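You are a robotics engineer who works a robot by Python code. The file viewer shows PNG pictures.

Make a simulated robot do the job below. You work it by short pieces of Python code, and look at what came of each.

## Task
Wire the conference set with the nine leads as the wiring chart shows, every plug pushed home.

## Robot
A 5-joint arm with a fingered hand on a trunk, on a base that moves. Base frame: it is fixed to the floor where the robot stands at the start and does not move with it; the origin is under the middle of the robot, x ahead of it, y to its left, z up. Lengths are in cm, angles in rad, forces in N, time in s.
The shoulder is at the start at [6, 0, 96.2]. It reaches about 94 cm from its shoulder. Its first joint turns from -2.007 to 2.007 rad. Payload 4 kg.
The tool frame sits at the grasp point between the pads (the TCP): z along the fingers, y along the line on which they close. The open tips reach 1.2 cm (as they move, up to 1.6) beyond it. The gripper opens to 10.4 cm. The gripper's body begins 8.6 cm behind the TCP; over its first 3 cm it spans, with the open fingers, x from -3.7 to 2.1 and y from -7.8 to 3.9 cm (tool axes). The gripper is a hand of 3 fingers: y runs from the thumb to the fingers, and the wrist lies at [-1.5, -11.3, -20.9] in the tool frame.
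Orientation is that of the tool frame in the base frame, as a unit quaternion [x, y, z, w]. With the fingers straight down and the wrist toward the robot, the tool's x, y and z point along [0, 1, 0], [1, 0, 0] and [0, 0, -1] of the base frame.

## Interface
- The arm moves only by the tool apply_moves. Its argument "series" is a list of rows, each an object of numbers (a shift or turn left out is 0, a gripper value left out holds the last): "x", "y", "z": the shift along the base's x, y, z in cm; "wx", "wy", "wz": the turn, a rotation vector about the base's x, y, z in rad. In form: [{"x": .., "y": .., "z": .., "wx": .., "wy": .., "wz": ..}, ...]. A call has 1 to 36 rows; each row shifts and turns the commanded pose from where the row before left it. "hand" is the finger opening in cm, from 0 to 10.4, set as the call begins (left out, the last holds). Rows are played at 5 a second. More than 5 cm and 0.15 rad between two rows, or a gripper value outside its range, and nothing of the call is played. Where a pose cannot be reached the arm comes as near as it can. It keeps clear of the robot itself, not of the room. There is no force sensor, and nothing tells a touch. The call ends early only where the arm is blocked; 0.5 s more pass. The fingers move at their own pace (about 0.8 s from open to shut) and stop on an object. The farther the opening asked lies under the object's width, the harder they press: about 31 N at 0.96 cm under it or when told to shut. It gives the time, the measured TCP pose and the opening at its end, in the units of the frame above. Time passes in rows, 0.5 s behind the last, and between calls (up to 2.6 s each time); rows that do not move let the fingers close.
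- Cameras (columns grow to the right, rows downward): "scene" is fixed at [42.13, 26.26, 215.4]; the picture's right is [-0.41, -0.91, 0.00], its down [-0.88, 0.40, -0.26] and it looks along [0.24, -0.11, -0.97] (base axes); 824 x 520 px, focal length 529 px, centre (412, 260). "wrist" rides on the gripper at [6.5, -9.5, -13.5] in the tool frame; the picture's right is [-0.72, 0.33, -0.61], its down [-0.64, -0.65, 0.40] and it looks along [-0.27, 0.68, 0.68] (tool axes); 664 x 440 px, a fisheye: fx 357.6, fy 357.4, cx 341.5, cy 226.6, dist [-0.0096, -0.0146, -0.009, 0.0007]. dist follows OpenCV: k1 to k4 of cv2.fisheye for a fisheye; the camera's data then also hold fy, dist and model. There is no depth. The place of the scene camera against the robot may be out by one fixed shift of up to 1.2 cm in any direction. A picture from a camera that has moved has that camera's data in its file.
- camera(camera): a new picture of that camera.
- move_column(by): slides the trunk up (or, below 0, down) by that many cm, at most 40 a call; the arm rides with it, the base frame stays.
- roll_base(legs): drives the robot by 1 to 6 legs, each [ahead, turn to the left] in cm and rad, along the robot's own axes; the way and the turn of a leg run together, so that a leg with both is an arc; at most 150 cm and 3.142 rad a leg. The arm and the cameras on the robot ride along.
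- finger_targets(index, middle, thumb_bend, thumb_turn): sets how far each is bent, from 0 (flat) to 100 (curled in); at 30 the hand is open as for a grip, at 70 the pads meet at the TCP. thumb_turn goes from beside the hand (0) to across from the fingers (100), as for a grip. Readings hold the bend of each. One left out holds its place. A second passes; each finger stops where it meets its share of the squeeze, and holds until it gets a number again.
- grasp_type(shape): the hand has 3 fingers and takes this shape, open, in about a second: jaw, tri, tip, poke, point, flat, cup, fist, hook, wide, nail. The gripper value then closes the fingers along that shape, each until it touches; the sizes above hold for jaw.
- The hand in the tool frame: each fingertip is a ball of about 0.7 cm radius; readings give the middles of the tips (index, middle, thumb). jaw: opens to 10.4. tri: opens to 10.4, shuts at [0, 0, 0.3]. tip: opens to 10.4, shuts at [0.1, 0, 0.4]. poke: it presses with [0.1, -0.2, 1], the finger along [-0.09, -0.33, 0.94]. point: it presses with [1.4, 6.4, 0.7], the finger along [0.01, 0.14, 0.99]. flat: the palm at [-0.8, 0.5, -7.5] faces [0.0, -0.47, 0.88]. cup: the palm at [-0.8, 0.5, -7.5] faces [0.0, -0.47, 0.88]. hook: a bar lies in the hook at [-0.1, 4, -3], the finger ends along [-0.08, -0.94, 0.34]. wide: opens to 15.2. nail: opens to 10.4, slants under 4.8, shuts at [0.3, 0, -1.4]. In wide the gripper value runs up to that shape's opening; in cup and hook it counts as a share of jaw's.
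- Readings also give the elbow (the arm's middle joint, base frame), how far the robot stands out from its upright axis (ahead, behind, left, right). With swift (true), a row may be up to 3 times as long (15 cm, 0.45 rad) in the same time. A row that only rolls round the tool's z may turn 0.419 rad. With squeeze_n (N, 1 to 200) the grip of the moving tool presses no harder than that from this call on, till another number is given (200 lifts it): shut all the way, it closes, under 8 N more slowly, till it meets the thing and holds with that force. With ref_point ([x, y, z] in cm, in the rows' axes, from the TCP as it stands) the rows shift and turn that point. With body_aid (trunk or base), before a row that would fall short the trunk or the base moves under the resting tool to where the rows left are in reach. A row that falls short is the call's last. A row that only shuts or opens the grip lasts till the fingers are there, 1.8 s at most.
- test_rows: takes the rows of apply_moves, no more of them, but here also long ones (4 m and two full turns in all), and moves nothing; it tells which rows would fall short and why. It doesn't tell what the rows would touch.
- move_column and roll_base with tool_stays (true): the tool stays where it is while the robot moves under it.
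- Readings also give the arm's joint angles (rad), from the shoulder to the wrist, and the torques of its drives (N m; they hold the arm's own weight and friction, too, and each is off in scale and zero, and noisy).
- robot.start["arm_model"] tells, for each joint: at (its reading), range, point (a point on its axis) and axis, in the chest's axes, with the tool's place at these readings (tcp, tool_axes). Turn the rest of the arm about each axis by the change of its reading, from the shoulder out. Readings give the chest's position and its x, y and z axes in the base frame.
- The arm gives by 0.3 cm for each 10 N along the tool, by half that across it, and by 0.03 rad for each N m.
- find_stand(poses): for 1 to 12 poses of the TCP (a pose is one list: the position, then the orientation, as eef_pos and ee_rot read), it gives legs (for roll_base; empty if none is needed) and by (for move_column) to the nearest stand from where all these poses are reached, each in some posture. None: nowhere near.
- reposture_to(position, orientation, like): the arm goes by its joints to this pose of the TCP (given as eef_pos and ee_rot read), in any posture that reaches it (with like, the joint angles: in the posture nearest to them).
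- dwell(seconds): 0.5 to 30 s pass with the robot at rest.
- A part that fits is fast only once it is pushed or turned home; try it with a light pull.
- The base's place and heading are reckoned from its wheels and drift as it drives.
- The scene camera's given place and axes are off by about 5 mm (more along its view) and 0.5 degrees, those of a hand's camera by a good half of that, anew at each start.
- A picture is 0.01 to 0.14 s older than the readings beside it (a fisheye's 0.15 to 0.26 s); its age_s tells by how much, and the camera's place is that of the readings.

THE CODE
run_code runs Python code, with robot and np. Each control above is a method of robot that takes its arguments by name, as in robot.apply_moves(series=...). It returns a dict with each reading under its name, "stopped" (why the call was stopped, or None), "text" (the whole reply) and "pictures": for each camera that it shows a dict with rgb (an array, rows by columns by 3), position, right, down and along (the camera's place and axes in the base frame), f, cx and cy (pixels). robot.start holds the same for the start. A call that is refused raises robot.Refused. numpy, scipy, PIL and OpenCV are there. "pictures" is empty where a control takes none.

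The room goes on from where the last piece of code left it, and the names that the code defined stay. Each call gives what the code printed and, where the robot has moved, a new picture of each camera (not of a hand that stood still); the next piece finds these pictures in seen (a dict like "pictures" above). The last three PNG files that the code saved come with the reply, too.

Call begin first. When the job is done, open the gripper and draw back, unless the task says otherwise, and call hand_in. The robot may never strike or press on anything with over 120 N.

Request:
begin()

```text
The code runs in /workdir/runs/start0.
time_s: 0.0
eef_pos: [30.46, -57.47, 102.02]
ee_rot: [0.983, 0.186, 0.002, -0.001]
grip_width: 10.37
shape: jaw
bend: [30.0, 30.0, 30.0, 97.0]
fingertips: [[0.65, 5.73, 0.3], [-1.11, 5.93, 0.41], [-0.1, -5.94, 0.22]]
joint angles: [1.194, 0.363, 0.0, 1.419, 0.0, 0.714, 0.005]
joint torques: [0.86, -10.68, 0.17, -6.06, 0.07, -1.05, 0.19]
elbow: [11.66, -14.36, 126.41]
trunk travel left (down, up): [-47.5, 51.5]
robot x, y, heading: [0.15, 0.04, 0.002]
stands out: [34.1, 28.6, 32.6, 65.2]
chest position: [-0.01, -0.0, 96.19]
chest axes: [[1.0, 0.0, 0.0], [0.0, 1.0, 0.0001], [0.0, -0.0001, 1.0]]
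at 0 s; pictures: scene, wrist
```

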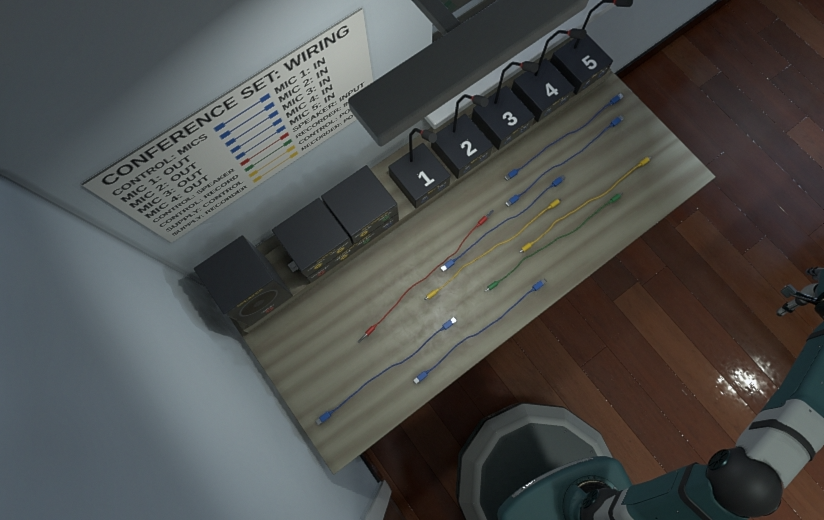

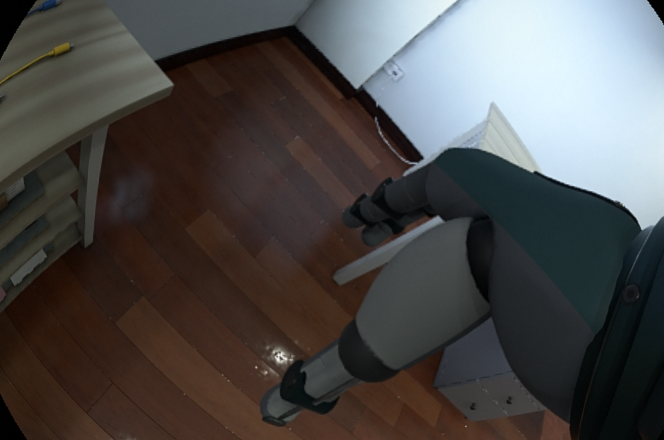

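```python
import numpy as np, cv2, os, time
from PIL import Image
for k,v in robot.start.items():
    if k!='pictures': print(k, v)
for c,p in robot.start['pictures'].items():
    print(c,{k:v for k,v in p.items() if k!='rgb'})
s=robot.start['pictures']['scene']['rgb']
def savez(im,box,name,z=4):
    x0,y0,x1,y1=box
    Image.fromarray(im[y0:y1,x0:x1]).resize(((x1-x0)*z,(y1-y0)*z),Image.BICUBIC).save(name)
savez(s,(70,0,390,250),'a.png',4)
savez(s,(180,130,460,350),'b.png',5)
savez(s,(380,0,730,300),'c.png',4)
print(os.listdir('.'))
```

```text
stopped None
text time_s: 0.0
eef_pos: [30.46, -57.47, 102.02]
ee_rot: [0.983, 0.186, 0.002, -0.001]
grip_width: 10.37
shape: jaw
bend: [30.0, 30.0, 30.0, 97.0]
fingertips: [[0.65, 5.73, 0.3], [-1.11, 5.93, 0.41], [-0.1, -5.94, 0.22]]
joint angles: [1.194, 0.363, 0.0, 1.419, 0.0, 0.714, 0.005]
joint torques: [0.86, -10.68, 0.17, -6.06, 0.07, -1.05, 0.19]
elbow: [11.66, -14.36, 126.41]
trunk travel left (down, up): [-47.5, 51.5]
robot x, y, heading: [0.15, 0.04, 0.002]
stands out: [34.1, 28.6, 32.6, 65.2]
chest position: [-0.01, -0.0, 96.19]
chest axes: [[1.0, 0.0, 0.0], [0.0, 1.0, 0.0001], [0.0, -0.0001, 1.0]]
time_s 0.0
eef_pos [30.46, -57.47, 102.02]
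ee_rot [0.983, 0.186, 0.002, -0.001]
grip_width 10.37
shape jaw
bend [30.0, 30.0, 30.0, 97.0]
fingertips [[0.65, 5.73, 0.3], [-1.11, 5.93, 0.41], [-0.1, -5.94, 0.22]]
joint angles [1.194, 0.363, 0.0, 1.419, 0.0, 0.714, 0.005]
joint torques [0.86, -10.68, 0.17, -6.06, 0.07, -1.05, 0.19]
elbow [11.66, -14.36, 126.41]
trunk travel left (down, up) [-47.5, 51.5]
robot x, y, heading [0.15, 0.04, 0.002]
stands out [34.1, 28.6, 32.6, 65.2]
chest position [-0.01, -0.0, 96.19]
chest axes [[1.0, 0.0, 0.0], [0.0, 1.0, 0.0001], [0.0, -0.0001, 1.0]]
arm_model {'at': [1.19346, 0.36233, 0.0, 1.41878, 0.0, 0.71471, 0.00541], 'range': [[-1.95477, 1.95477], [-0.31416, 2.70526], [0.0, 0.0], [0.03491, 2.56563], [0.0, 0.0], [-2.00713, 2.00713], [-3.00197, 3.00197]], 'point': [[6.0, 0.01, -9.99], [6.0, 0.01, 0.01], [7.33, -3.35, 9.53], [11.72, -14.42, 30.42], [16.1, -25.46, 31.7], [24.78, -47.39, 26.67], [26.34, -51.31, 21.08]], 'axis': [[0.0, -0.0001, -1.0], [0.9296, 0.3685, 0.0], [0.0, 0.0, 0.0], [0.9296, 0.3685, 0.0], [0.0, 0.0, 0.0], [0.9296, 0.3685, 0.0], [0.2218, -0.5596, -0.7985]], 'slides': [False, False, False, False, False, False, False], 'tcp': [30.39, -57.38, 5.76], 'tool_axes': [[0.9312, 0.3644, 0.0032], [0.3644, -0.9312, 0.0002], [0.0031, 0.001, -1.0]]}
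scene {'position': array([ 42.13,  26.26, 215.4 ]), 'right': array([-0.4127, -0.9109,  0.    ]), 'down': array([-0.8795,  0.3984, -0.2602]), 'along': array([ 0.237 , -0.1074, -0.9656]), 'f': 529.3, 'cx': 412.0, 'cy': 260.0, 'age_s': 0.029}
wrist {'position': array([ 32.88, -46.16, 115.57]), 'right': array([-0.5534, -0.5662,  0.6109]), 'down': array([-0.8329,  0.3756, -0.4064]), 'along': array([ 7.000e-04, -7.337e-01, -6.794e-01]), 'f': 357.6, 'cx': 341.5, 'cy': 226.6, 'fy': 357.4, 'dist': array([-0.0096, -0.0146, -0.009 ,  0.0007]), 'model': 'fisheye', 'age_s': 0.233}
['now.json', '.link', '.new', 'a.png', '.mark', 'c.png', '.shown', 'printed.txt', 'pics', 'b.png']
at 0 s; pictures: a.png, b.png, c.png
```

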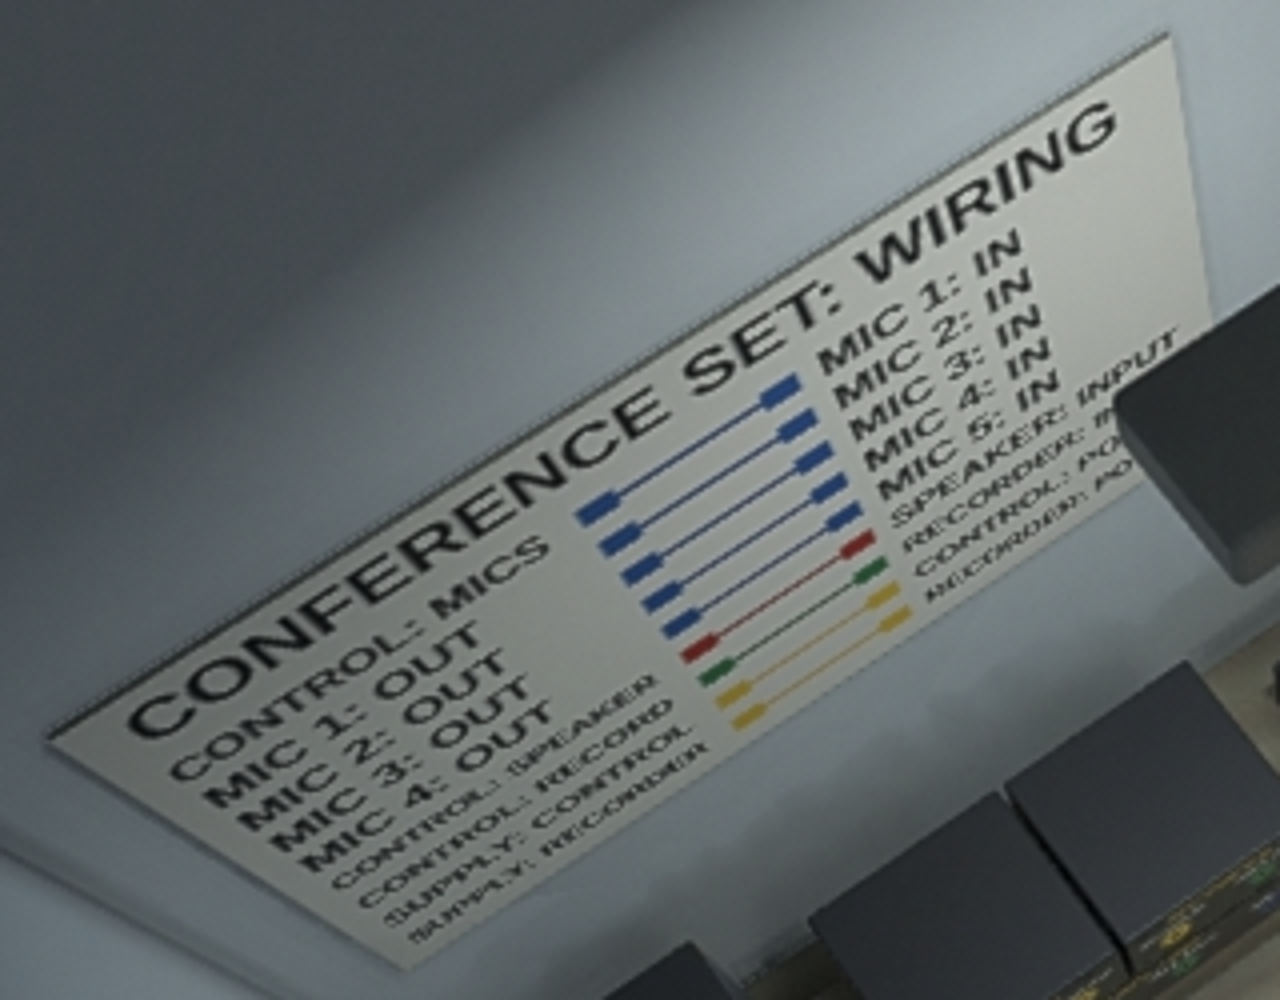

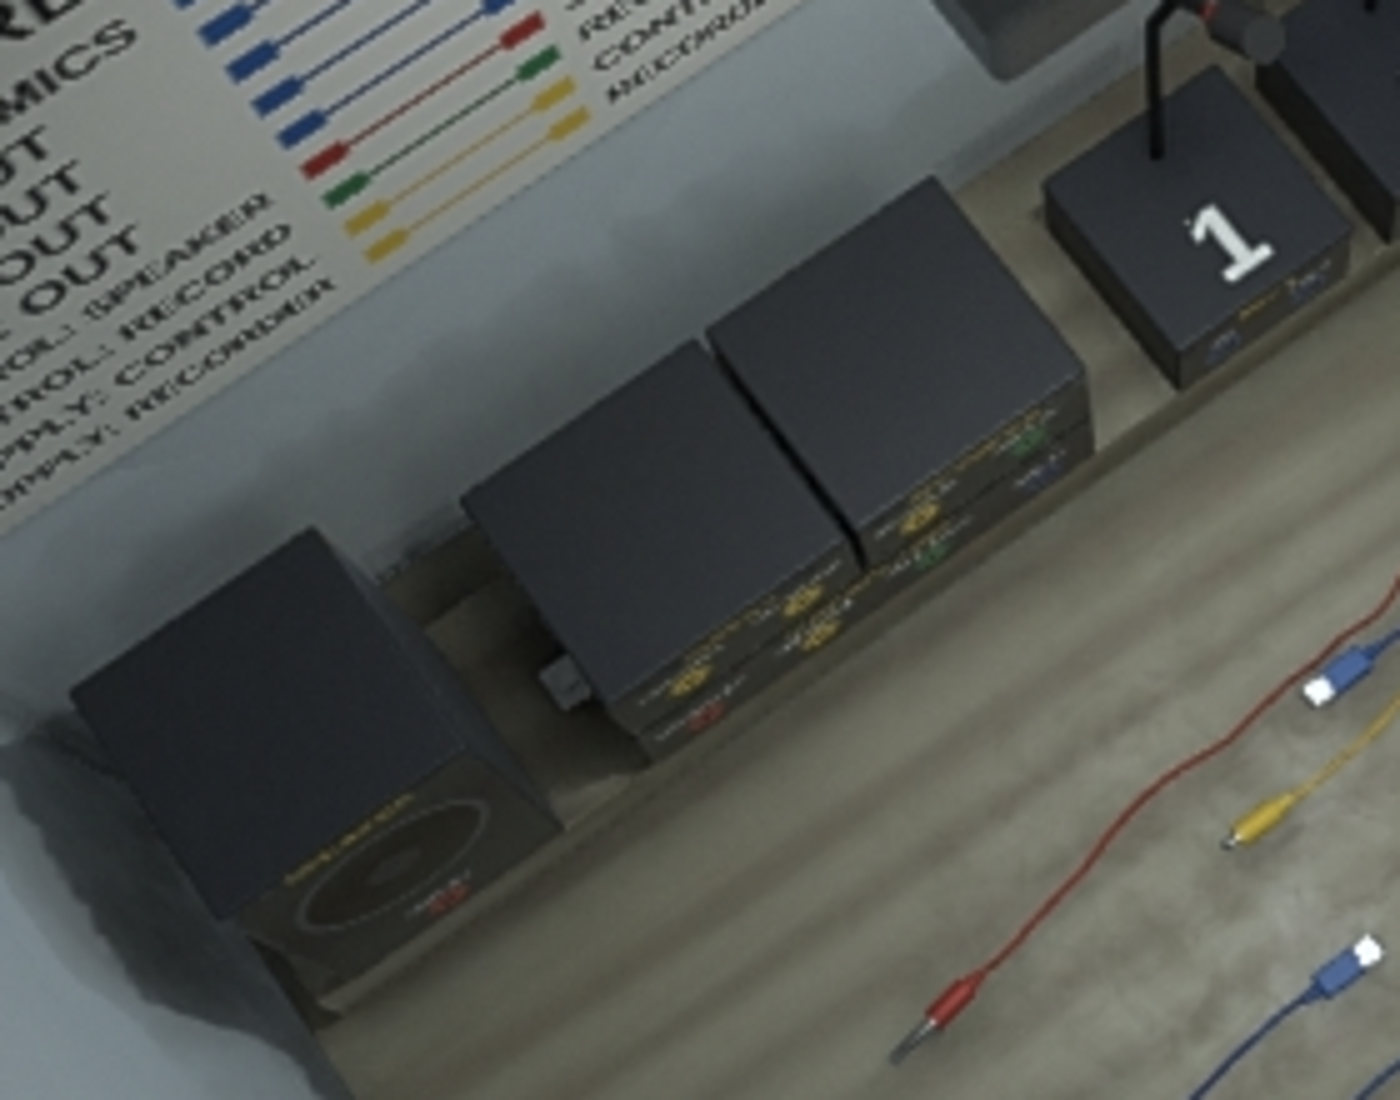

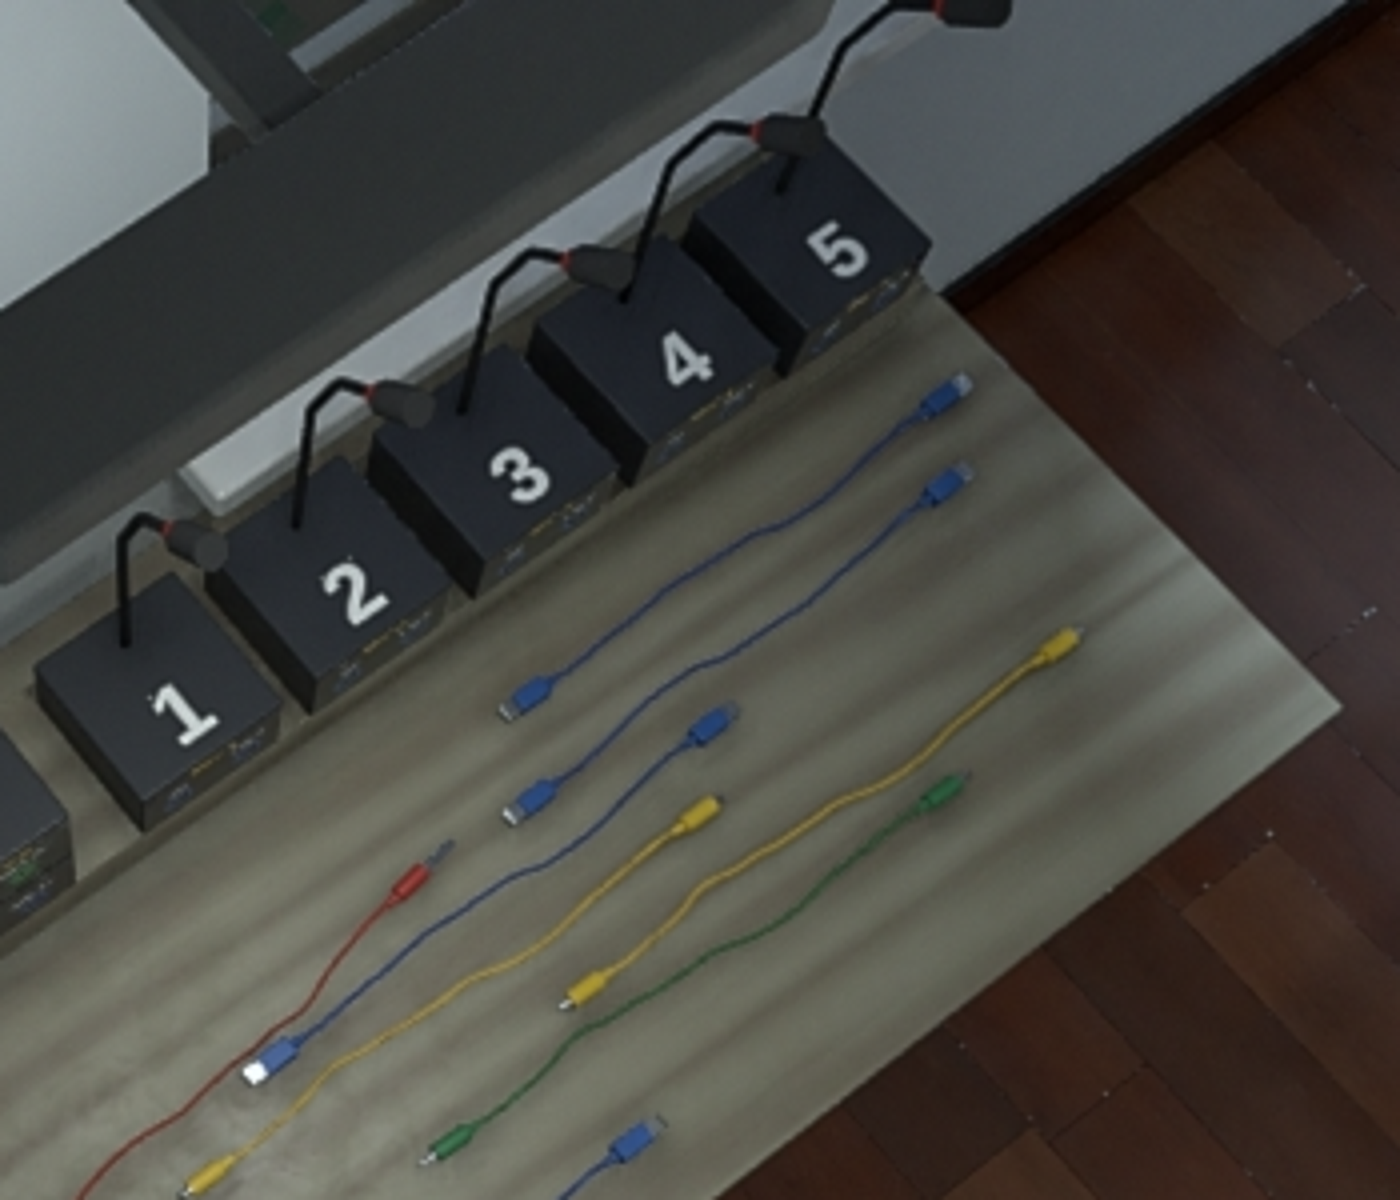

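```python
lib = r'''
import numpy as np, cv2, time, pickle
from PIL import Image, ImageDraw
from scipy.spatial.transform import Rotation as Rot
from scipy.optimize import least_squares
np.set_printoptions(precision=3, suppress=True, linewidth=160)
A=np.array
def unit(v):
    v=np.asarray(v,float); return v/np.linalg.norm(v,axis=-1,keepdims=True)
def camR(p):
    M=np.stack([p['right'],p['down'],p['along']],1)
    U,_,Vt=np.linalg.svd(M); return U@Vt
def ray_c(p,uv):
    uv=np.asarray(uv,float)
    if 'dist' in p:
        x=(uv[...,0]-p['cx'])/p['f']; y=(uv[...,1]-p['cy'])/p['fy']
        td=np.maximum(np.hypot(x,y),1e-9); k=p['dist']; t=td.copy()
        for _ in range(12):
            f=t*(1+k[0]*t**2+k[1]*t**4+k[2]*t**6+k[3]*t**8)-td
            t=t-f/(1+3*k[0]*t**2+5*k[1]*t**4+7*k[2]*t**6+9*k[3]*t**8)
        return np.stack([np.sin(t)*x/td,np.sin(t)*y/td,np.cos(t)],-1)
    return unit(np.stack([(uv[...,0]-p['cx'])/p['f'],(uv[...,1]-p['cy'])/p['f'],np.ones(uv.shape[:-1])],-1))
def ray(p,uv): return ray_c(p,uv)@camR(p).T
def proj_c(p,c):
    if 'dist' in p:
        r=np.maximum(np.hypot(c[...,0],c[...,1]),1e-9); t=np.arctan2(r,c[...,2]); k=p['dist']
        td=t*(1+k[0]*t**2+k[1]*t**4+k[2]*t**6+k[3]*t**8)
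        return np.stack([p['cx']+p['f']*td*c[...,0]/r,p['cy']+p['fy']*td*c[...,1]/r],-1)
    return np.stack([p['cx']+p['f']*c[...,0]/c[...,2],p['cy']+p['f']*c[...,1]/c[...,2]],-1)
def proj(p,X): return proj_c(p,(np.asarray(X,float)-p['position'])@camR(p))
def onplane(p,uv,val,ax=2):
    d=ray(p,uv); t=(val-p['position'][ax])/d[...,ax]
    return p['position']+d*t[...,None]
def tri(obs):
    M=np.zeros((3,3)); b=np.zeros(3)
    for p,uv in obs:
        d=ray(p,uv); P=np.eye(3)-np.outer(d,d); M+=P; b+=P@p['position']
    X=np.linalg.solve(M,b)
    return X,[np.round(proj(p,X)-A(uv),1) for p,uv in obs]
def savez(im,box,name,z=4,gain=1.0,gamma=1.0,grid=0):
    x0,y0,x1,y1=[int(v) for v in box]
    x0=max(x0,0);y0=max(y0,0);x1=min(x1,im.shape[1]);y1=min(y1,im.shape[0])
    c=np.clip((im[y0:y1,x0:x1]/255.)**gamma*gain*255,0,255).astype(np.uint8)
    I=Image.fromarray(c).resize(((x1-x0)*z,(y1-y0)*z),Image.BICUBIC)
    if grid:
        d=ImageDraw.Draw(I)
        for x in range((x0+grid-1)//grid*grid,x1,grid):
            X=(x-x0+.5)*z; d.line([X,0,X,8],fill=(255,255,0)); d.text((X+2,8),str(x),fill=(255,255,0))
        for y in range((y0+grid-1)//grid*grid,y1,grid):
            Y=(y-y0+.5)*z; d.line([0,Y,8,Y],fill=(255,255,0)); d.text((10,Y-5),str(y),fill=(255,255,0))
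    if name: I.save(name)
    return I
'''
open('lib1.py','w').write(lib); exec(lib)
S0=robot.start['pictures']['scene']; W0=robot.start['pictures']['wrist']
print(tri([(S0,(715,177)),(W0,(172,86))]))
print(tri([(S0,(645,161)),(W0,(61,48))]))
print(tri([(S0,(616,121)),(W0,(48,5))]))
for z in (72,75,78):
    print(z,[onplane(S0,A(uv),z) for uv in [(715,177),(335,473),(243,337),(615,72)]])
print([m for m in dir(robot) if not m.startswith('_')])
```

```text
(array([ 62.119, -72.56 ,  80.984]), [array([-4.8,  2.8]), array([ 8. , -5.3])])
(array([ 73.818, -57.689,  81.598]), [array([-2.7,  2.7]), array([ 5. , -5.3])])
(array([ 88.03 , -56.993,  80.735]), [array([-3.,  3.]), array([ 4.9, -4.8])])
72 [array([ 63.637, -80.941,  72.   ]), array([34.507, 51.109, 72.   ]), array([76.545, 60.76 , 72.   ]), array([106.367, -71.996,  72.   ])]
75 [array([ 63.187, -78.699,  75.   ]), array([34.666, 50.589, 75.   ]), array([75.825, 60.039, 75.   ]), array([105.024, -69.94 ,  75.   ])]
78 [array([ 62.737, -76.456,  78.   ]), array([34.826, 50.069, 78.   ]), array([75.105, 59.317, 78.   ]), array([103.68 , -67.885,  78.   ])]
['Refused', 'start']
at 0 s; pictures: none, as the robot has not moved
```

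```python
lib = r'''
AM=robot.start['arm_model']
JI=[0,1,3,5,6]
def fk_chest(q, pts=False):
    R=np.eye(3); t=np.zeros(3); P=[]
    for i in JI:
        a=unit(AM['axis'][i]); p=A(AM['point'][i])
        P.append(R@p+t)
        Ri=Rot.from_rotvec(a*(q[i]-AM['at'][i])).as_matrix()
        t=R@(p-Ri@p)+t; R=R@Ri
    T=A(AM['tool_axes']).T; U,_,Vt=np.linalg.svd(T); T=U@Vt
    if pts: return R@A(AM['tcp'])+t, R@T, P
    return R@A(AM['tcp'])+t, R@T
def chest(r): return A(r['chest position']), A(r['chest axes']).T
def pose(r): return A(r['eef_pos'],float), Rot.from_quat(r['ee_rot']).as_matrix()
def fk(q,r):
    c,C=chest(r); p,R=fk_chest(q); return c+C@p, C@R
def rz(a): return Rot.from_rotvec([0,0,a]).as_matrix()
def rv(R): return Rot.from_matrix(R).as_rotvec()
def rm(v): return Rot.from_rotvec(v).as_matrix()
def quat(R): return Rot.from_matrix(R).as_quat()
'''
open('lib2.py','w').write(lib); exec(lib)
r=robot.start
p,R=fk(r['joint angles'],r); print(p,R); print(pose(r))
p,R,P=fk_chest(np.zeros(7),True); print(p,R,A(P))
pc,Rc=fk_chest(AM['at']); 
print('axis in tool',Rc.T@A(AM['axis'][6]),'wrist',Rc.T@(A(AM['point'][5])-pc),'p7',Rc.T@(A(AM['point'][6])-pc))
pe,Re=pose(r)
print('cam in tool',Re.T@(W0['position']-pe), Re.T@camR(W0))
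z=80
for n,uv in dict(fr=(715,177),fl=(335,473),bl=(243,337),br=(615,72)).items(): print(n,onplane(S0,A(uv),z))
# rectified top view of the table
def topview(p,z,x0=25,x1=125,y0=-85,y1=75,s=8):
    ys=np.arange(y1,y0,-1/s); xs=np.arange(x1,x0,-1/s)
    X=np.stack(np.broadcast_arrays(xs[:,None],ys[None,:],z),-1).astype(float)
    uv=proj(p,X).astype(np.float32)
    return cv2.remap(p['rgb'],uv[...,0],uv[...,1],cv2.INTER_CUBIC)
Image.fromarray(topview(S0,80)).save('a.png')
```

```text
[ 30.352 -57.406 101.9  ] [[ 0.931  0.364  0.003]
 [ 0.364 -0.931  0.001]
 [ 0.003 -0.    -1.   ]]
(array([ 30.46, -57.47, 102.02]), array([[ 0.931,  0.365,  0.004],
       [ 0.365, -0.931,  0.003],
       [ 0.004, -0.001, -1.   ]]))
[ 9.533  1.522 92.944] [[-0.    -0.799  0.602]
 [ 1.    -0.     0.   ]
 [ 0.     0.602  0.799]] [[ 6.     0.01  -9.99 ]
 [ 6.001  0.011  0.01 ]
 [ 9.74   0.013 33.947]
 [ 6.007  0.006 69.411]
 [ 6.002  0.012 76.415]]
axis in tool [0.    0.602 0.799] wrist [ -1.516 -11.343 -20.917] p7 [ -1.51   -7.125 -15.326]
cam in tool [  6.443  -9.66  -13.511] [[-0.719 -0.64  -0.27 ]
 [ 0.324 -0.653  0.684]
 [-0.614  0.404  0.677]]
fr [ 62.437 -74.961  80.   ]
fl [34.932 49.723 80.   ]
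bl [74.625 58.836 80.   ]
br [102.784 -66.515  80.   ]
at 0 s; pictures: a.png
```

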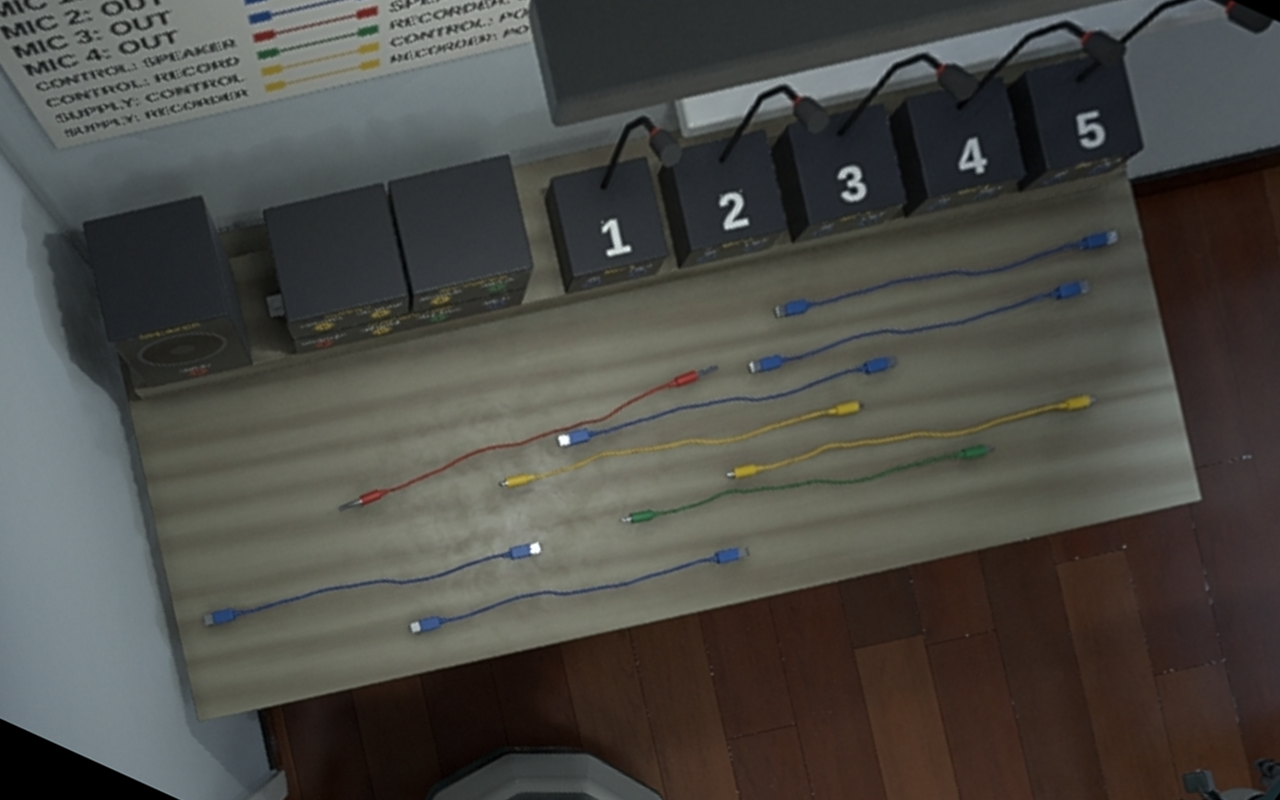

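```python
lib = r'''
TH=0.217
TR=rz(TH)                 # table axes (u to the wall, v left) in the base frame
def T2B(x): return np.asarray(x,float)@TR.T
def B2T(x): return np.asarray(x,float)@TR
CAM_T=A([6.5,-9.5,-13.5]); CAM_R=A([[-0.719,-0.64,-0.27],[0.324,-0.653,0.684],[-0.614,0.404,0.677]])
U_,_,V_=np.linalg.svd(CAM_R); CAM_R=U_@V_
AX_T=unit([0,0.602,0.7985])
RNG=A(AM['range'])
class St: pass
st=St(); st.r=robot.start; st.log=[]
def upd(r):
    if 'eef_pos' in r: st.r=r
    return r
def q5(x):
    q=np.zeros(7); q[JI]=x; return q
def qnow(): return A(st.r['joint angles'],float)
def solve(res,q0=None,r=None):
    r=r or st.r
    q0=qnow() if q0 is None else A(q0,float)
    lo=RNG[JI,0]+0.02; hi=RNG[JI,1]-0.02; lo[2]=0.12
    x0=np.clip(q0[JI],lo+1e-3,hi-1e-3)
    s=least_squares(lambda x:res(*fk(q5(x),r)),x0,bounds=(lo,hi))
    return q5(s.x),np.abs(s.fun).max()
def ik(p,R,q0=None,r=None,w=20):
    return solve(lambda P,Q:np.r_[P-p,w*rv(Q@R.T)],q0,r)
def rows_from(poses,p0,R0):
    rows=[]
    for p,R in poses:
        d=p-p0; w=rv(R@R0.T)
        rows.append(dict(x=float(d[0]),y=float(d[1]),z=float(d[2]),wx=float(w[0]),wy=float(w[1]),wz=float(w[2])))
        p0,R0=p,R
    return rows
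def jpath(q0,q1,ds=4.0,da=0.12):
    ts=np.linspace(0,1,41); P=[fk(q0+(q1-q0)*t,st.r) for t in ts]
    s=np.r_[0,np.cumsum([max(np.linalg.norm(b[0]-a[0])/ds,np.linalg.norm(rv(b[1]@a[1].T))/da,1e-9) for a,b in zip(P[:-1],P[1:])])]
    n=max(1,int(np.ceil(s[-1])))
    return [q0+(q1-q0)*np.interp(s[-1]*k/n,s,ts) for k in range(1,n+1)]
def brief(r=None):
    r=r or st.r; p,R=pose(r)
    print('t',r['time_s'],'T',B2T(p),'q',A(r['joint angles'])[JI],'grip',r['grip_width'],'chest',r['chest position'],'stopped',r.get('stopped'))
def play(poses,**kw):
    r=None
    for i in range(0,len(poses),36):
        p0,R0=pose(st.r)
        r=upd(robot.apply_moves(series=rows_from(poses[i:i+36],p0,R0),**kw))
        if r['stopped']: print('STOPPED',r['stopped']); break
    return r
def goq(*qs,ds=4.0,da=0.12,**kw):
    q=qnow(); path=[]
    for q1 in qs: path+=jpath(q,q1,ds,da); q=q1
    return play([fk(x,st.r) for x in path],**kw)
def snap(c='wrist'):
    r=robot.camera(camera=c); p=r['pictures'][c]; p['r']={k:v for k,v in st.r.items() if k not in('pictures','text')}
    st.log.append(p); return p
'''
open('lib3.py','w').write(lib); exec(lib)
# viewing pose: tool x forward-up, looking at control unit
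def viewq(camT,tgtT,uv=(230,200),roll=None,q0=None):
    c=T2B(camT); t=T2B(tgtT); dc=CAM_R@ray_c(W0,A(uv,float))
    def res(P,Q): return np.r_[P+Q@CAM_T-c,30*(Q@dc-unit(t-c))]
    return solve(res,q0)
for q6 in (-1.5,0,1.5):
    q,e=viewq([58,0,112],[87,0,86],q0=[0,.3,0,1.4,0,.5,q6])
    p,R=fk(q,st.r); print(q,e,B2T(p),(TR.T@R).T)
```

```text
[-0.216  0.407  0.     1.35   0.     0.532 -1.055] 5.14044373733924e-08 [ 73.961  -3.696 105.193] [[-0.572  0.494 -0.655]
 [ 0.713  0.694 -0.099]
 [ 0.405 -0.524 -0.749]]
[-0.216  0.407  0.     1.35   0.     0.532 -1.055] 5.1404444034730545e-08 [ 73.961  -3.696 105.193] [[-0.572  0.494 -0.655]
 [ 0.713  0.694 -0.099]
 [ 0.405 -0.524 -0.749]]
[-0.213  0.204  0.     2.004  0.     0.105  1.752] 5.140444736539962e-08 [65.901  1.667 96.203] [[ 0.665 -0.183  0.725]
 [ 0.343 -0.787 -0.513]
 [ 0.664  0.589 -0.46 ]]
at 0 s; pictures: none, as the robot has not moved
```

```python
qv,e=viewq([56,0,114],[87,0,86],q0=[0,.3,0,1.4,0,.5,1.5])
path=jpath(qnow(),qv)
print(len(path)); print(A([B2T(fk(x,st.r)[0]) for x in path])[::3])
p0,R0=pose(st.r)
t=robot.test_rows(series=rows_from([fk(x,st.r) for x in path],p0,R0)); print(t['text'])
r=goq(qv); print(r['text'])
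```

```text
22
[[ 21.131 -61.631 101.64 ]
 [ 32.21  -57.305 100.927]
 [ 42.255 -50.93  100.311]
 [ 50.856 -42.702  99.787]
 [ 57.623 -32.909  99.338]
 [ 62.214 -21.925  98.943]
 [ 64.35  -10.216  98.569]
 [ 63.844   1.674  98.175]]
every row is in reach
fingertips at the last pose, as now bent (base frame): [[65.4, 11.6, 95.4], [64.3, 11.7, 94.1], [59.1, 19.7, 101.0]]
time_s: 5.0
eef_pos: [61.97, 15.39, 98.05]
ee_rot: [0.843, 0.138, 0.368, -0.367]
grip_width: 10.37
shape: jaw
bend: [30.0, 30.0, 30.0, 97.0]
fingertips: [[0.65, 5.73, 0.3], [-1.11, 5.93, 0.41], [-0.1, -5.94, 0.22]]
joint angles: [-0.215, 0.122, 0.0, 2.053, 0.0, 0.14, 1.758]
joint torques: [0.55, -6.96, 0.21, -5.8, 0.07, -1.12, 0.08]
elbow: [13.67, 1.52, 129.67]
joints allow a turn about the tool's z of: [0.0, -0.349]
trunk travel left (down, up): [-47.5, 51.5]
robot x, y, heading: [0.15, 0.04, 0.002]
stands out: [66.6, 28.6, 32.6, 32.6]
chest position: [-0.01, 0.03, 96.19]
chest axes: [[1.0, 0.0, 0.0], [0.0, 1.0, -0.0003], [0.0, 0.0003, 1.0]]
at 5 s; pictures: scene, wrist
```

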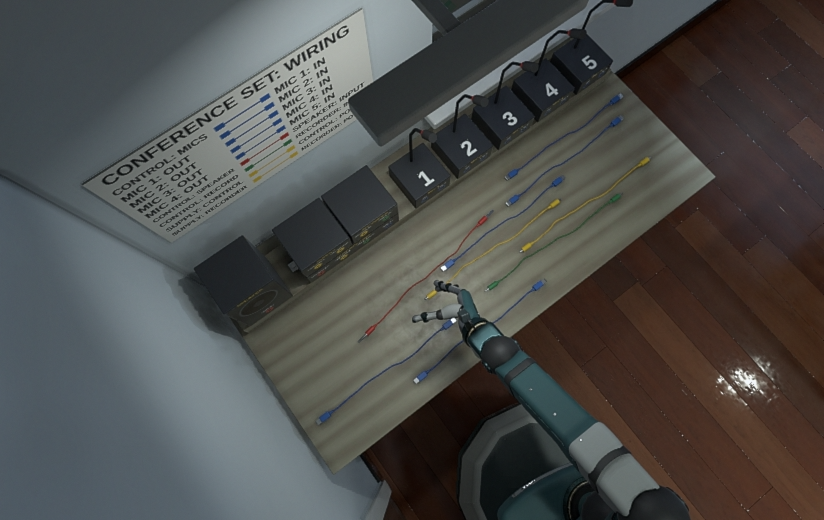

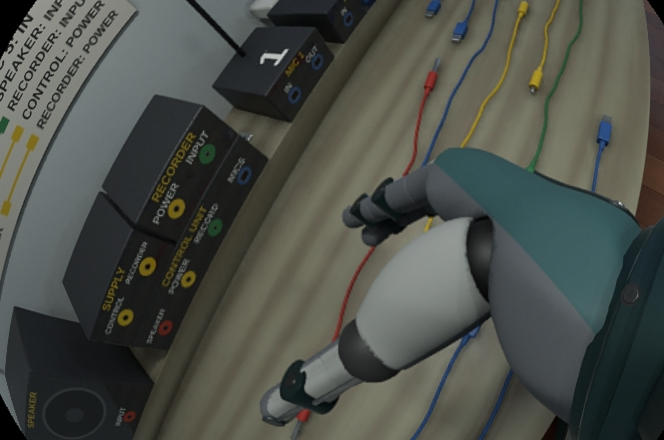

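```python
lib = r'''
def enh(c,gain=1.0,gamma=1.0): return np.clip((c/255.)**gamma*gain*255,0,255).astype(np.uint8)
def sample(p,X):
    uv=proj(p,X).astype(np.float32)
    return cv2.remap(p['rgb'],uv[...,0],uv[...,1],cv2.INTER_CUBIC)
def axes_img(im,h0,h1,w0,w1,s,step):
    I=Image.fromarray(im); d=ImageDraw.Draw(I)
    for w in np.arange(np.ceil(min(w0,w1)/step)*step,max(w0,w1),step):
        X=abs(w-w0)*s; d.line([X,0,X,8],fill=(255,255,0)); d.text((X+2,8),'%g'%round(w,2),fill=(255,255,0))
    for h in np.arange(np.ceil(min(h0,h1)/step)*step,max(h0,h1),step):
        Y=abs(h-h0)*s; d.line([0,Y,8,Y],fill=(255,255,0)); d.text((10,Y-5),'%g'%round(h,2),fill=(255,255,0))
    return I
def front(p,u,v0,v1,z0,z1,s=20,step=2,gain=1.3,gamma=0.8,raw=False):
    vs=np.arange(v1,v0,-1/s); zs=np.arange(z1,z0,-1/s)
    X=T2B(np.stack(np.broadcast_arrays(u,vs[None,:],zs[:,None]),-1))
    im=sample(p,X)
    if raw: return im,vs,zs
    return axes_img(enh(im,gain,gamma),z1,z0,v1,v0,s,step)
def top(p,z,u0,u1,v0,v1,s=10,step=5,gain=1.1,gamma=0.9,raw=False):
    vs=np.arange(v1,v0,-1/s); us=np.arange(u1,u0,-1/s)
    X=T2B(np.stack(np.broadcast_arrays(us[:,None],vs[None,:],z),-1))
    im=sample(p,X)
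    if raw: return im,vs,us
    return axes_img(enh(im,gain,gamma),u1,u0,v1,v0,s,step)
def stack(ims,vert=True):
    W=max(i.width for i in ims) if vert else sum(i.width for i in ims)
    H=sum(i.height for i in ims) if vert else max(i.height for i in ims)
    O=Image.new('RGB',(W,H)); o=0
    for i in ims:
        O.paste(i,(0,o) if vert else (o,0)); o+=i.height if vert else i.width
    return O
'''
open('lib4.py','w').write(lib); exec(lib)
W1=seen['wrist']; W1['r']=st.r
front(W1,88,-42,42,78,100,16).save('a.png')
savez(W1['rgb'],(400,0,640,160),'b.png',6,grid=20)
savez(W1['rgb'],(200,0,380,200),'c.png',6,1.3,.8,grid=20)
```

```text
at 5 s; pictures: a.png, b.png, c.png
```

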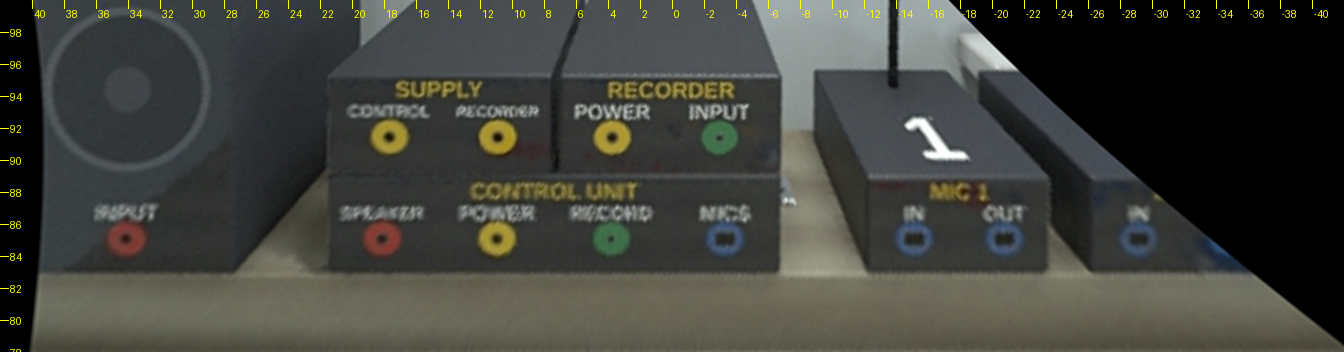

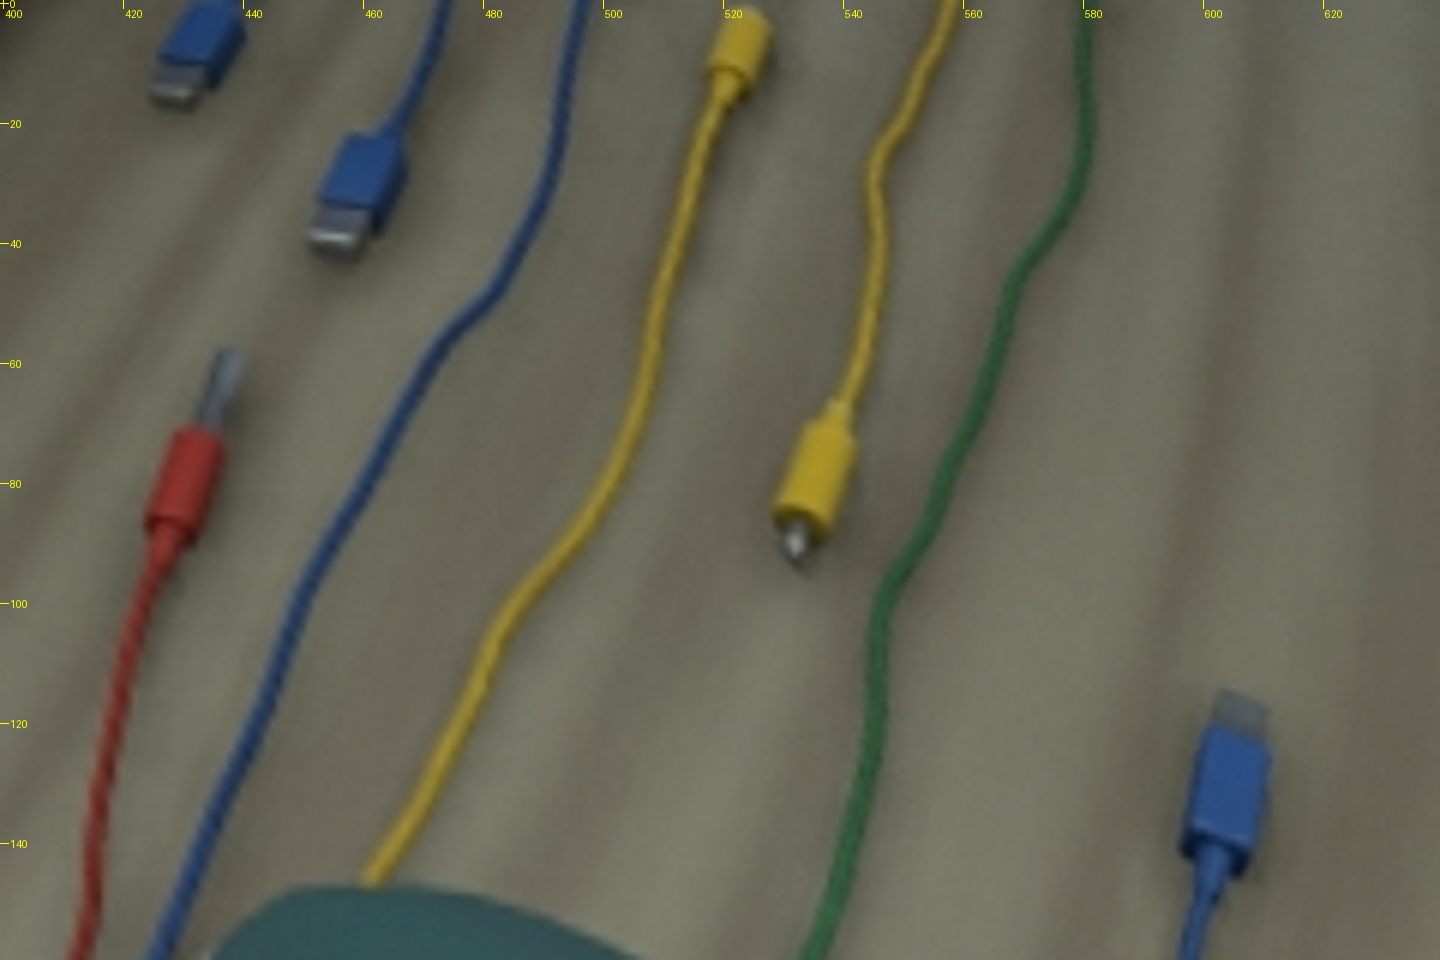

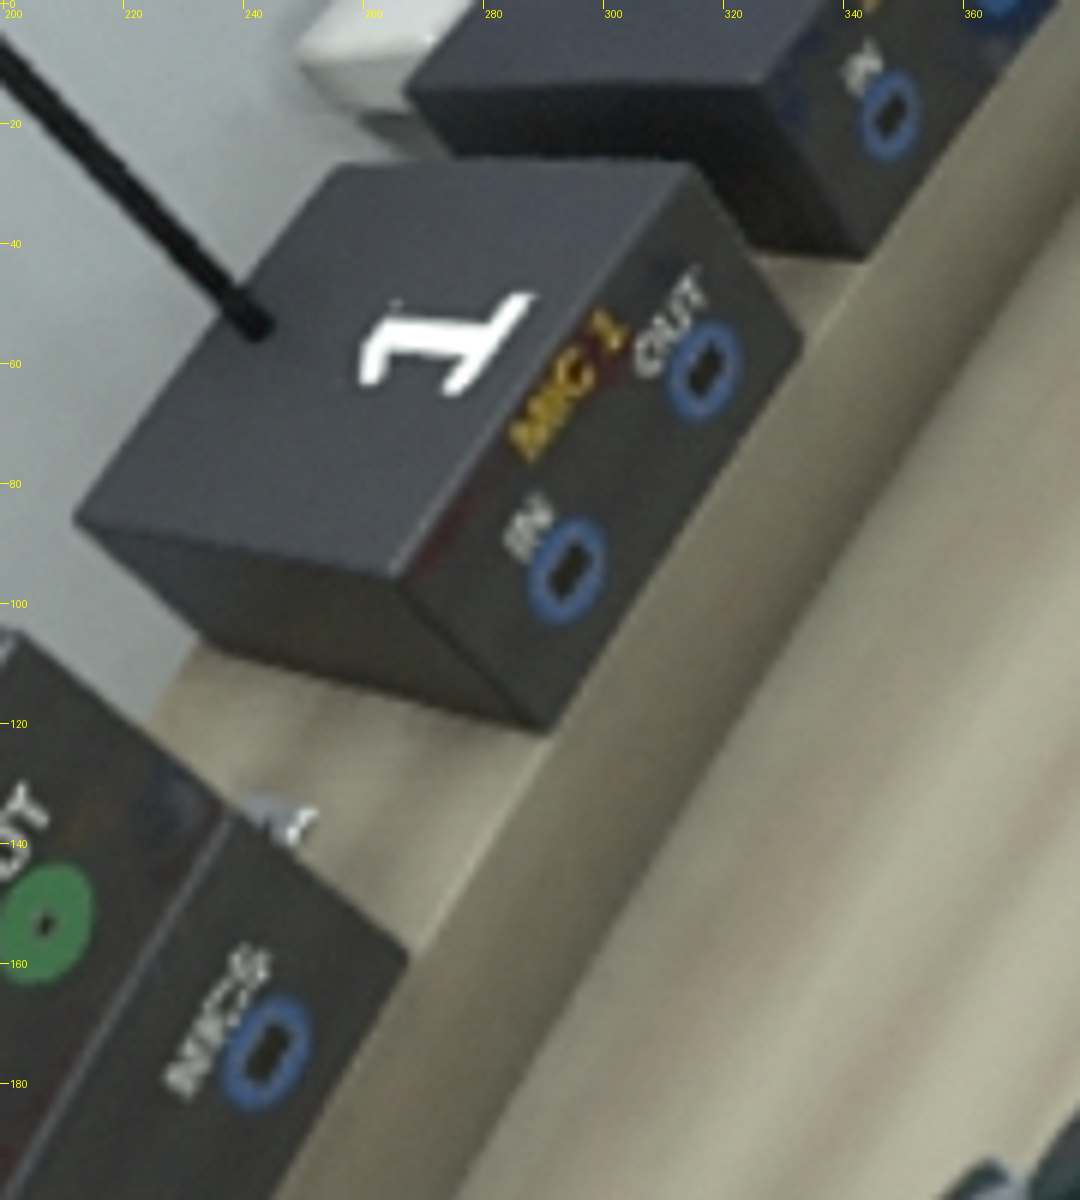

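```python
lib = r'''
HANDPTS=A([[0.6,6.6,1.0],[-1.8,6.6,1.0],[0,-6.7,1.0],[0,0,1.6],[2.4,7.4,-4],[-2.8,7.4,-4],[-3.7,-7.8,-10],[-3.7,3.9,-9],[2.1,3.9,-9],[9,-9.5,-12.5],[8,-12,-14],[8,-8,-16],[-5.5,-11.3,-21],[-1.5,-15,-18]])
def extents(q,r=None):
    p,R=fk(q,r or st.r); X=B2T(p+HANDPTS@R.T)
    return X[:,2].min(),X[:,0].max(),X[:,1].max()
def pathinfo(q0,q1):
    E=A([extents(x) for x in [q0]+jpath(q0,q1)])
    return 'zmin %.1f umax %.1f vmax %.1f'%(E[:,0].min(),E[:,1].max(),E[:,2].max())
'''
open('lib5.py','w').write(lib); exec(lib)
views=[([66,0,104],[88,2,87],(230,220),1.5),
       ([66,-12,102],[88,-14,86],(240,200),1.5),
       ([64,14,104],[88,16,88],(230,220),1.5),
       ([62,8,108],[88,2,87],(230,120),0.5),
       ([64,0,108],[88,0,87],(150,230),-1),
       ([62,-8,104],[88,0,87],(200,350),2.5)]
q=qnow(); QV=[]
for c,t,uv,q6 in views:
    q1,e=viewq(c,t,uv,q0=[0,.5,0,1.6,0,0,q6]); QV.append(q1)
    print(q1[JI],round(e,3),B2T(fk(q1,st.r)[0]),pathinfo(q,q1)); q=q1
```

```text
[-0.241  0.554  1.774 -0.105  1.952] 0.0 [75.507  3.142 89.355] zmin 83.8 umax 78.7 vmax 8.6
[-0.124  0.615  1.702 -0.136  2.574] 0.0 [78.26  -7.345 90.051] zmin 82.3 umax 79.8 vmax 8.6
[-0.34   0.579  1.443  0.089 -0.039] 0.197 [78.706  9.167 95.266] zmin 82.3 umax 85.4 vmax 16.4
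[-0.347  0.371  1.873  0.14   1.83 ] 2.472 [68.657 10.037 91.787] zmin 86.3 umax 85.4 vmax 17.2
[-0.117  0.488  1.439  0.127 -0.247] 0.0 [ 78.39   -7.911 101.285] zmin 86.3 umax 84.8 vmax 15.6
[-0.226  0.436  1.784  0.276  2.944] 0.0 [71.268 -1.439 90.369] zmin 83.6 umax 84.8 vmax 5.7
at 5 s; pictures: none, as the robot has not moved
```

```python
lib = r'''
def solveq(res,q0=None,r=None):
    r=r or st.r
    q0=qnow() if q0 is None else A(q0,float)
    lo=RNG[JI,0]+0.02; hi=RNG[JI,1]-0.02; lo[2]=0.12
    x0=np.clip(q0[JI],lo+1e-3,hi-1e-3)
    s=least_squares(lambda x:res(q5(x),*fk(q5(x),r)),x0,bounds=(lo,hi))
    return q5(s.x),np.abs(s.fun).max()
def ptq(XT,pitch,q6,off=CAM_T,r=None):
    c=T2B(XT)
    return solveq(lambda q,P,Q:np.r_[P+Q@off-c,20*(q[1]+q[3]+q[5]-pitch),20*(q[6]-q6)],[0,.5,0,1.5,0,0,q6],r)
'''
open('lib6.py','w').write(lib); exec(lib)
views=[([66,0,106],2.25,1.75),([66,-12,105],2.2,1.75),([66,14,106],2.25,1.75),([66,8,110],2.4,0.8),([62,-2,106],2.2,-0.3),([62,-8,104],2.0,2.6)]
q=qnow(); QV=[]
for c,pi_,q6 in views:
    q1,e=ptq(c,pi_,q6); QV.append(q1)
    print(q1[JI],round(e,3),B2T(fk(q1,st.r)[0]),pathinfo(q,q1)); q=q1
```

```text
[-0.212  0.512  1.761 -0.024  1.75 ] 0.0 [74.887  1.642 90.733] zmin 85.7 umax 78.4 vmax 7.7
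[-0.015  0.564  1.726 -0.09   1.75 ] 0.0 [ 75.774 -12.282  90.197] zmin 85.3 umax 78.8 vmax 7.5
[-0.441  0.559  1.683  0.009  1.75 ] 0.0 [74.283 17.611 90.732] zmin 85.3 umax 80.3 vmax 22.9
[-0.242  0.488  1.522  0.39   0.8  ] 0.0 [73.531  4.039 94.433] zmin 85.7 umax 80.1 vmax 22.9
[-0.083  0.479  1.487  0.233 -0.3  ] 0.0 [ 75.188 -10.211  97.432] zmin 92.2 umax 81.9 vmax 10.2
[-0.192  0.514  1.866 -0.38   2.6  ] 0.0 [75.944 -2.509 94.504] zmin 86.2 umax 82.4 vmax 3.9
at 5 s; pictures: none, as the robot has not moved
```

```python
CAL=[W1]
for q1 in QV:
    r=goq(q1); brief(); robot.dwell(seconds=0.5); CAL.append(snap())
stack([front(CAL[i],88,-32,38,81,96,20) for i in (1,2,3,5)]).save('a.png')
stack([Image.fromarray(CAL[i]['rgb']) for i in (1,5)],False).save('b.png')
```

```text
t 6.3 T [74.795  1.86  90.73 ] q [-0.215  0.511  1.759 -0.014  1.745] grip 10.34 chest [-0.04, 0.01, 96.2] stopped None
t 8.0 T [ 75.748 -12.348  90.3  ] q [-0.014  0.562  1.73  -0.093  1.756] grip 10.34 chest [-0.02, 0.04, 96.19] stopped None
t 10.6 T [74.418 17.478 90.77 ] q [-0.44   0.56   1.684  0.     1.745] grip 10.34 chest [-0.01, 0.03, 96.19] stopped None
t 13.0 T [73.383  4.097 94.35 ] q [-0.243  0.485  1.532  0.375  0.803] grip 10.34 chest [0.0, 0.03, 96.19] stopped None
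t 15.7 T [ 75.298 -10.16   97.46 ] q [-0.082  0.48   1.487  0.234 -0.295] grip 10.34 chest [0.0, 0.03, 96.19] stopped None
t 21.4 T [75.933 -2.497 94.5  ] q [-0.192  0.513  1.868 -0.38   2.599] grip 10.34 chest [-0.01, 0.02, 96.19] stopped None
at 22 s; pictures: scene, wrist, a.png, b.png
```

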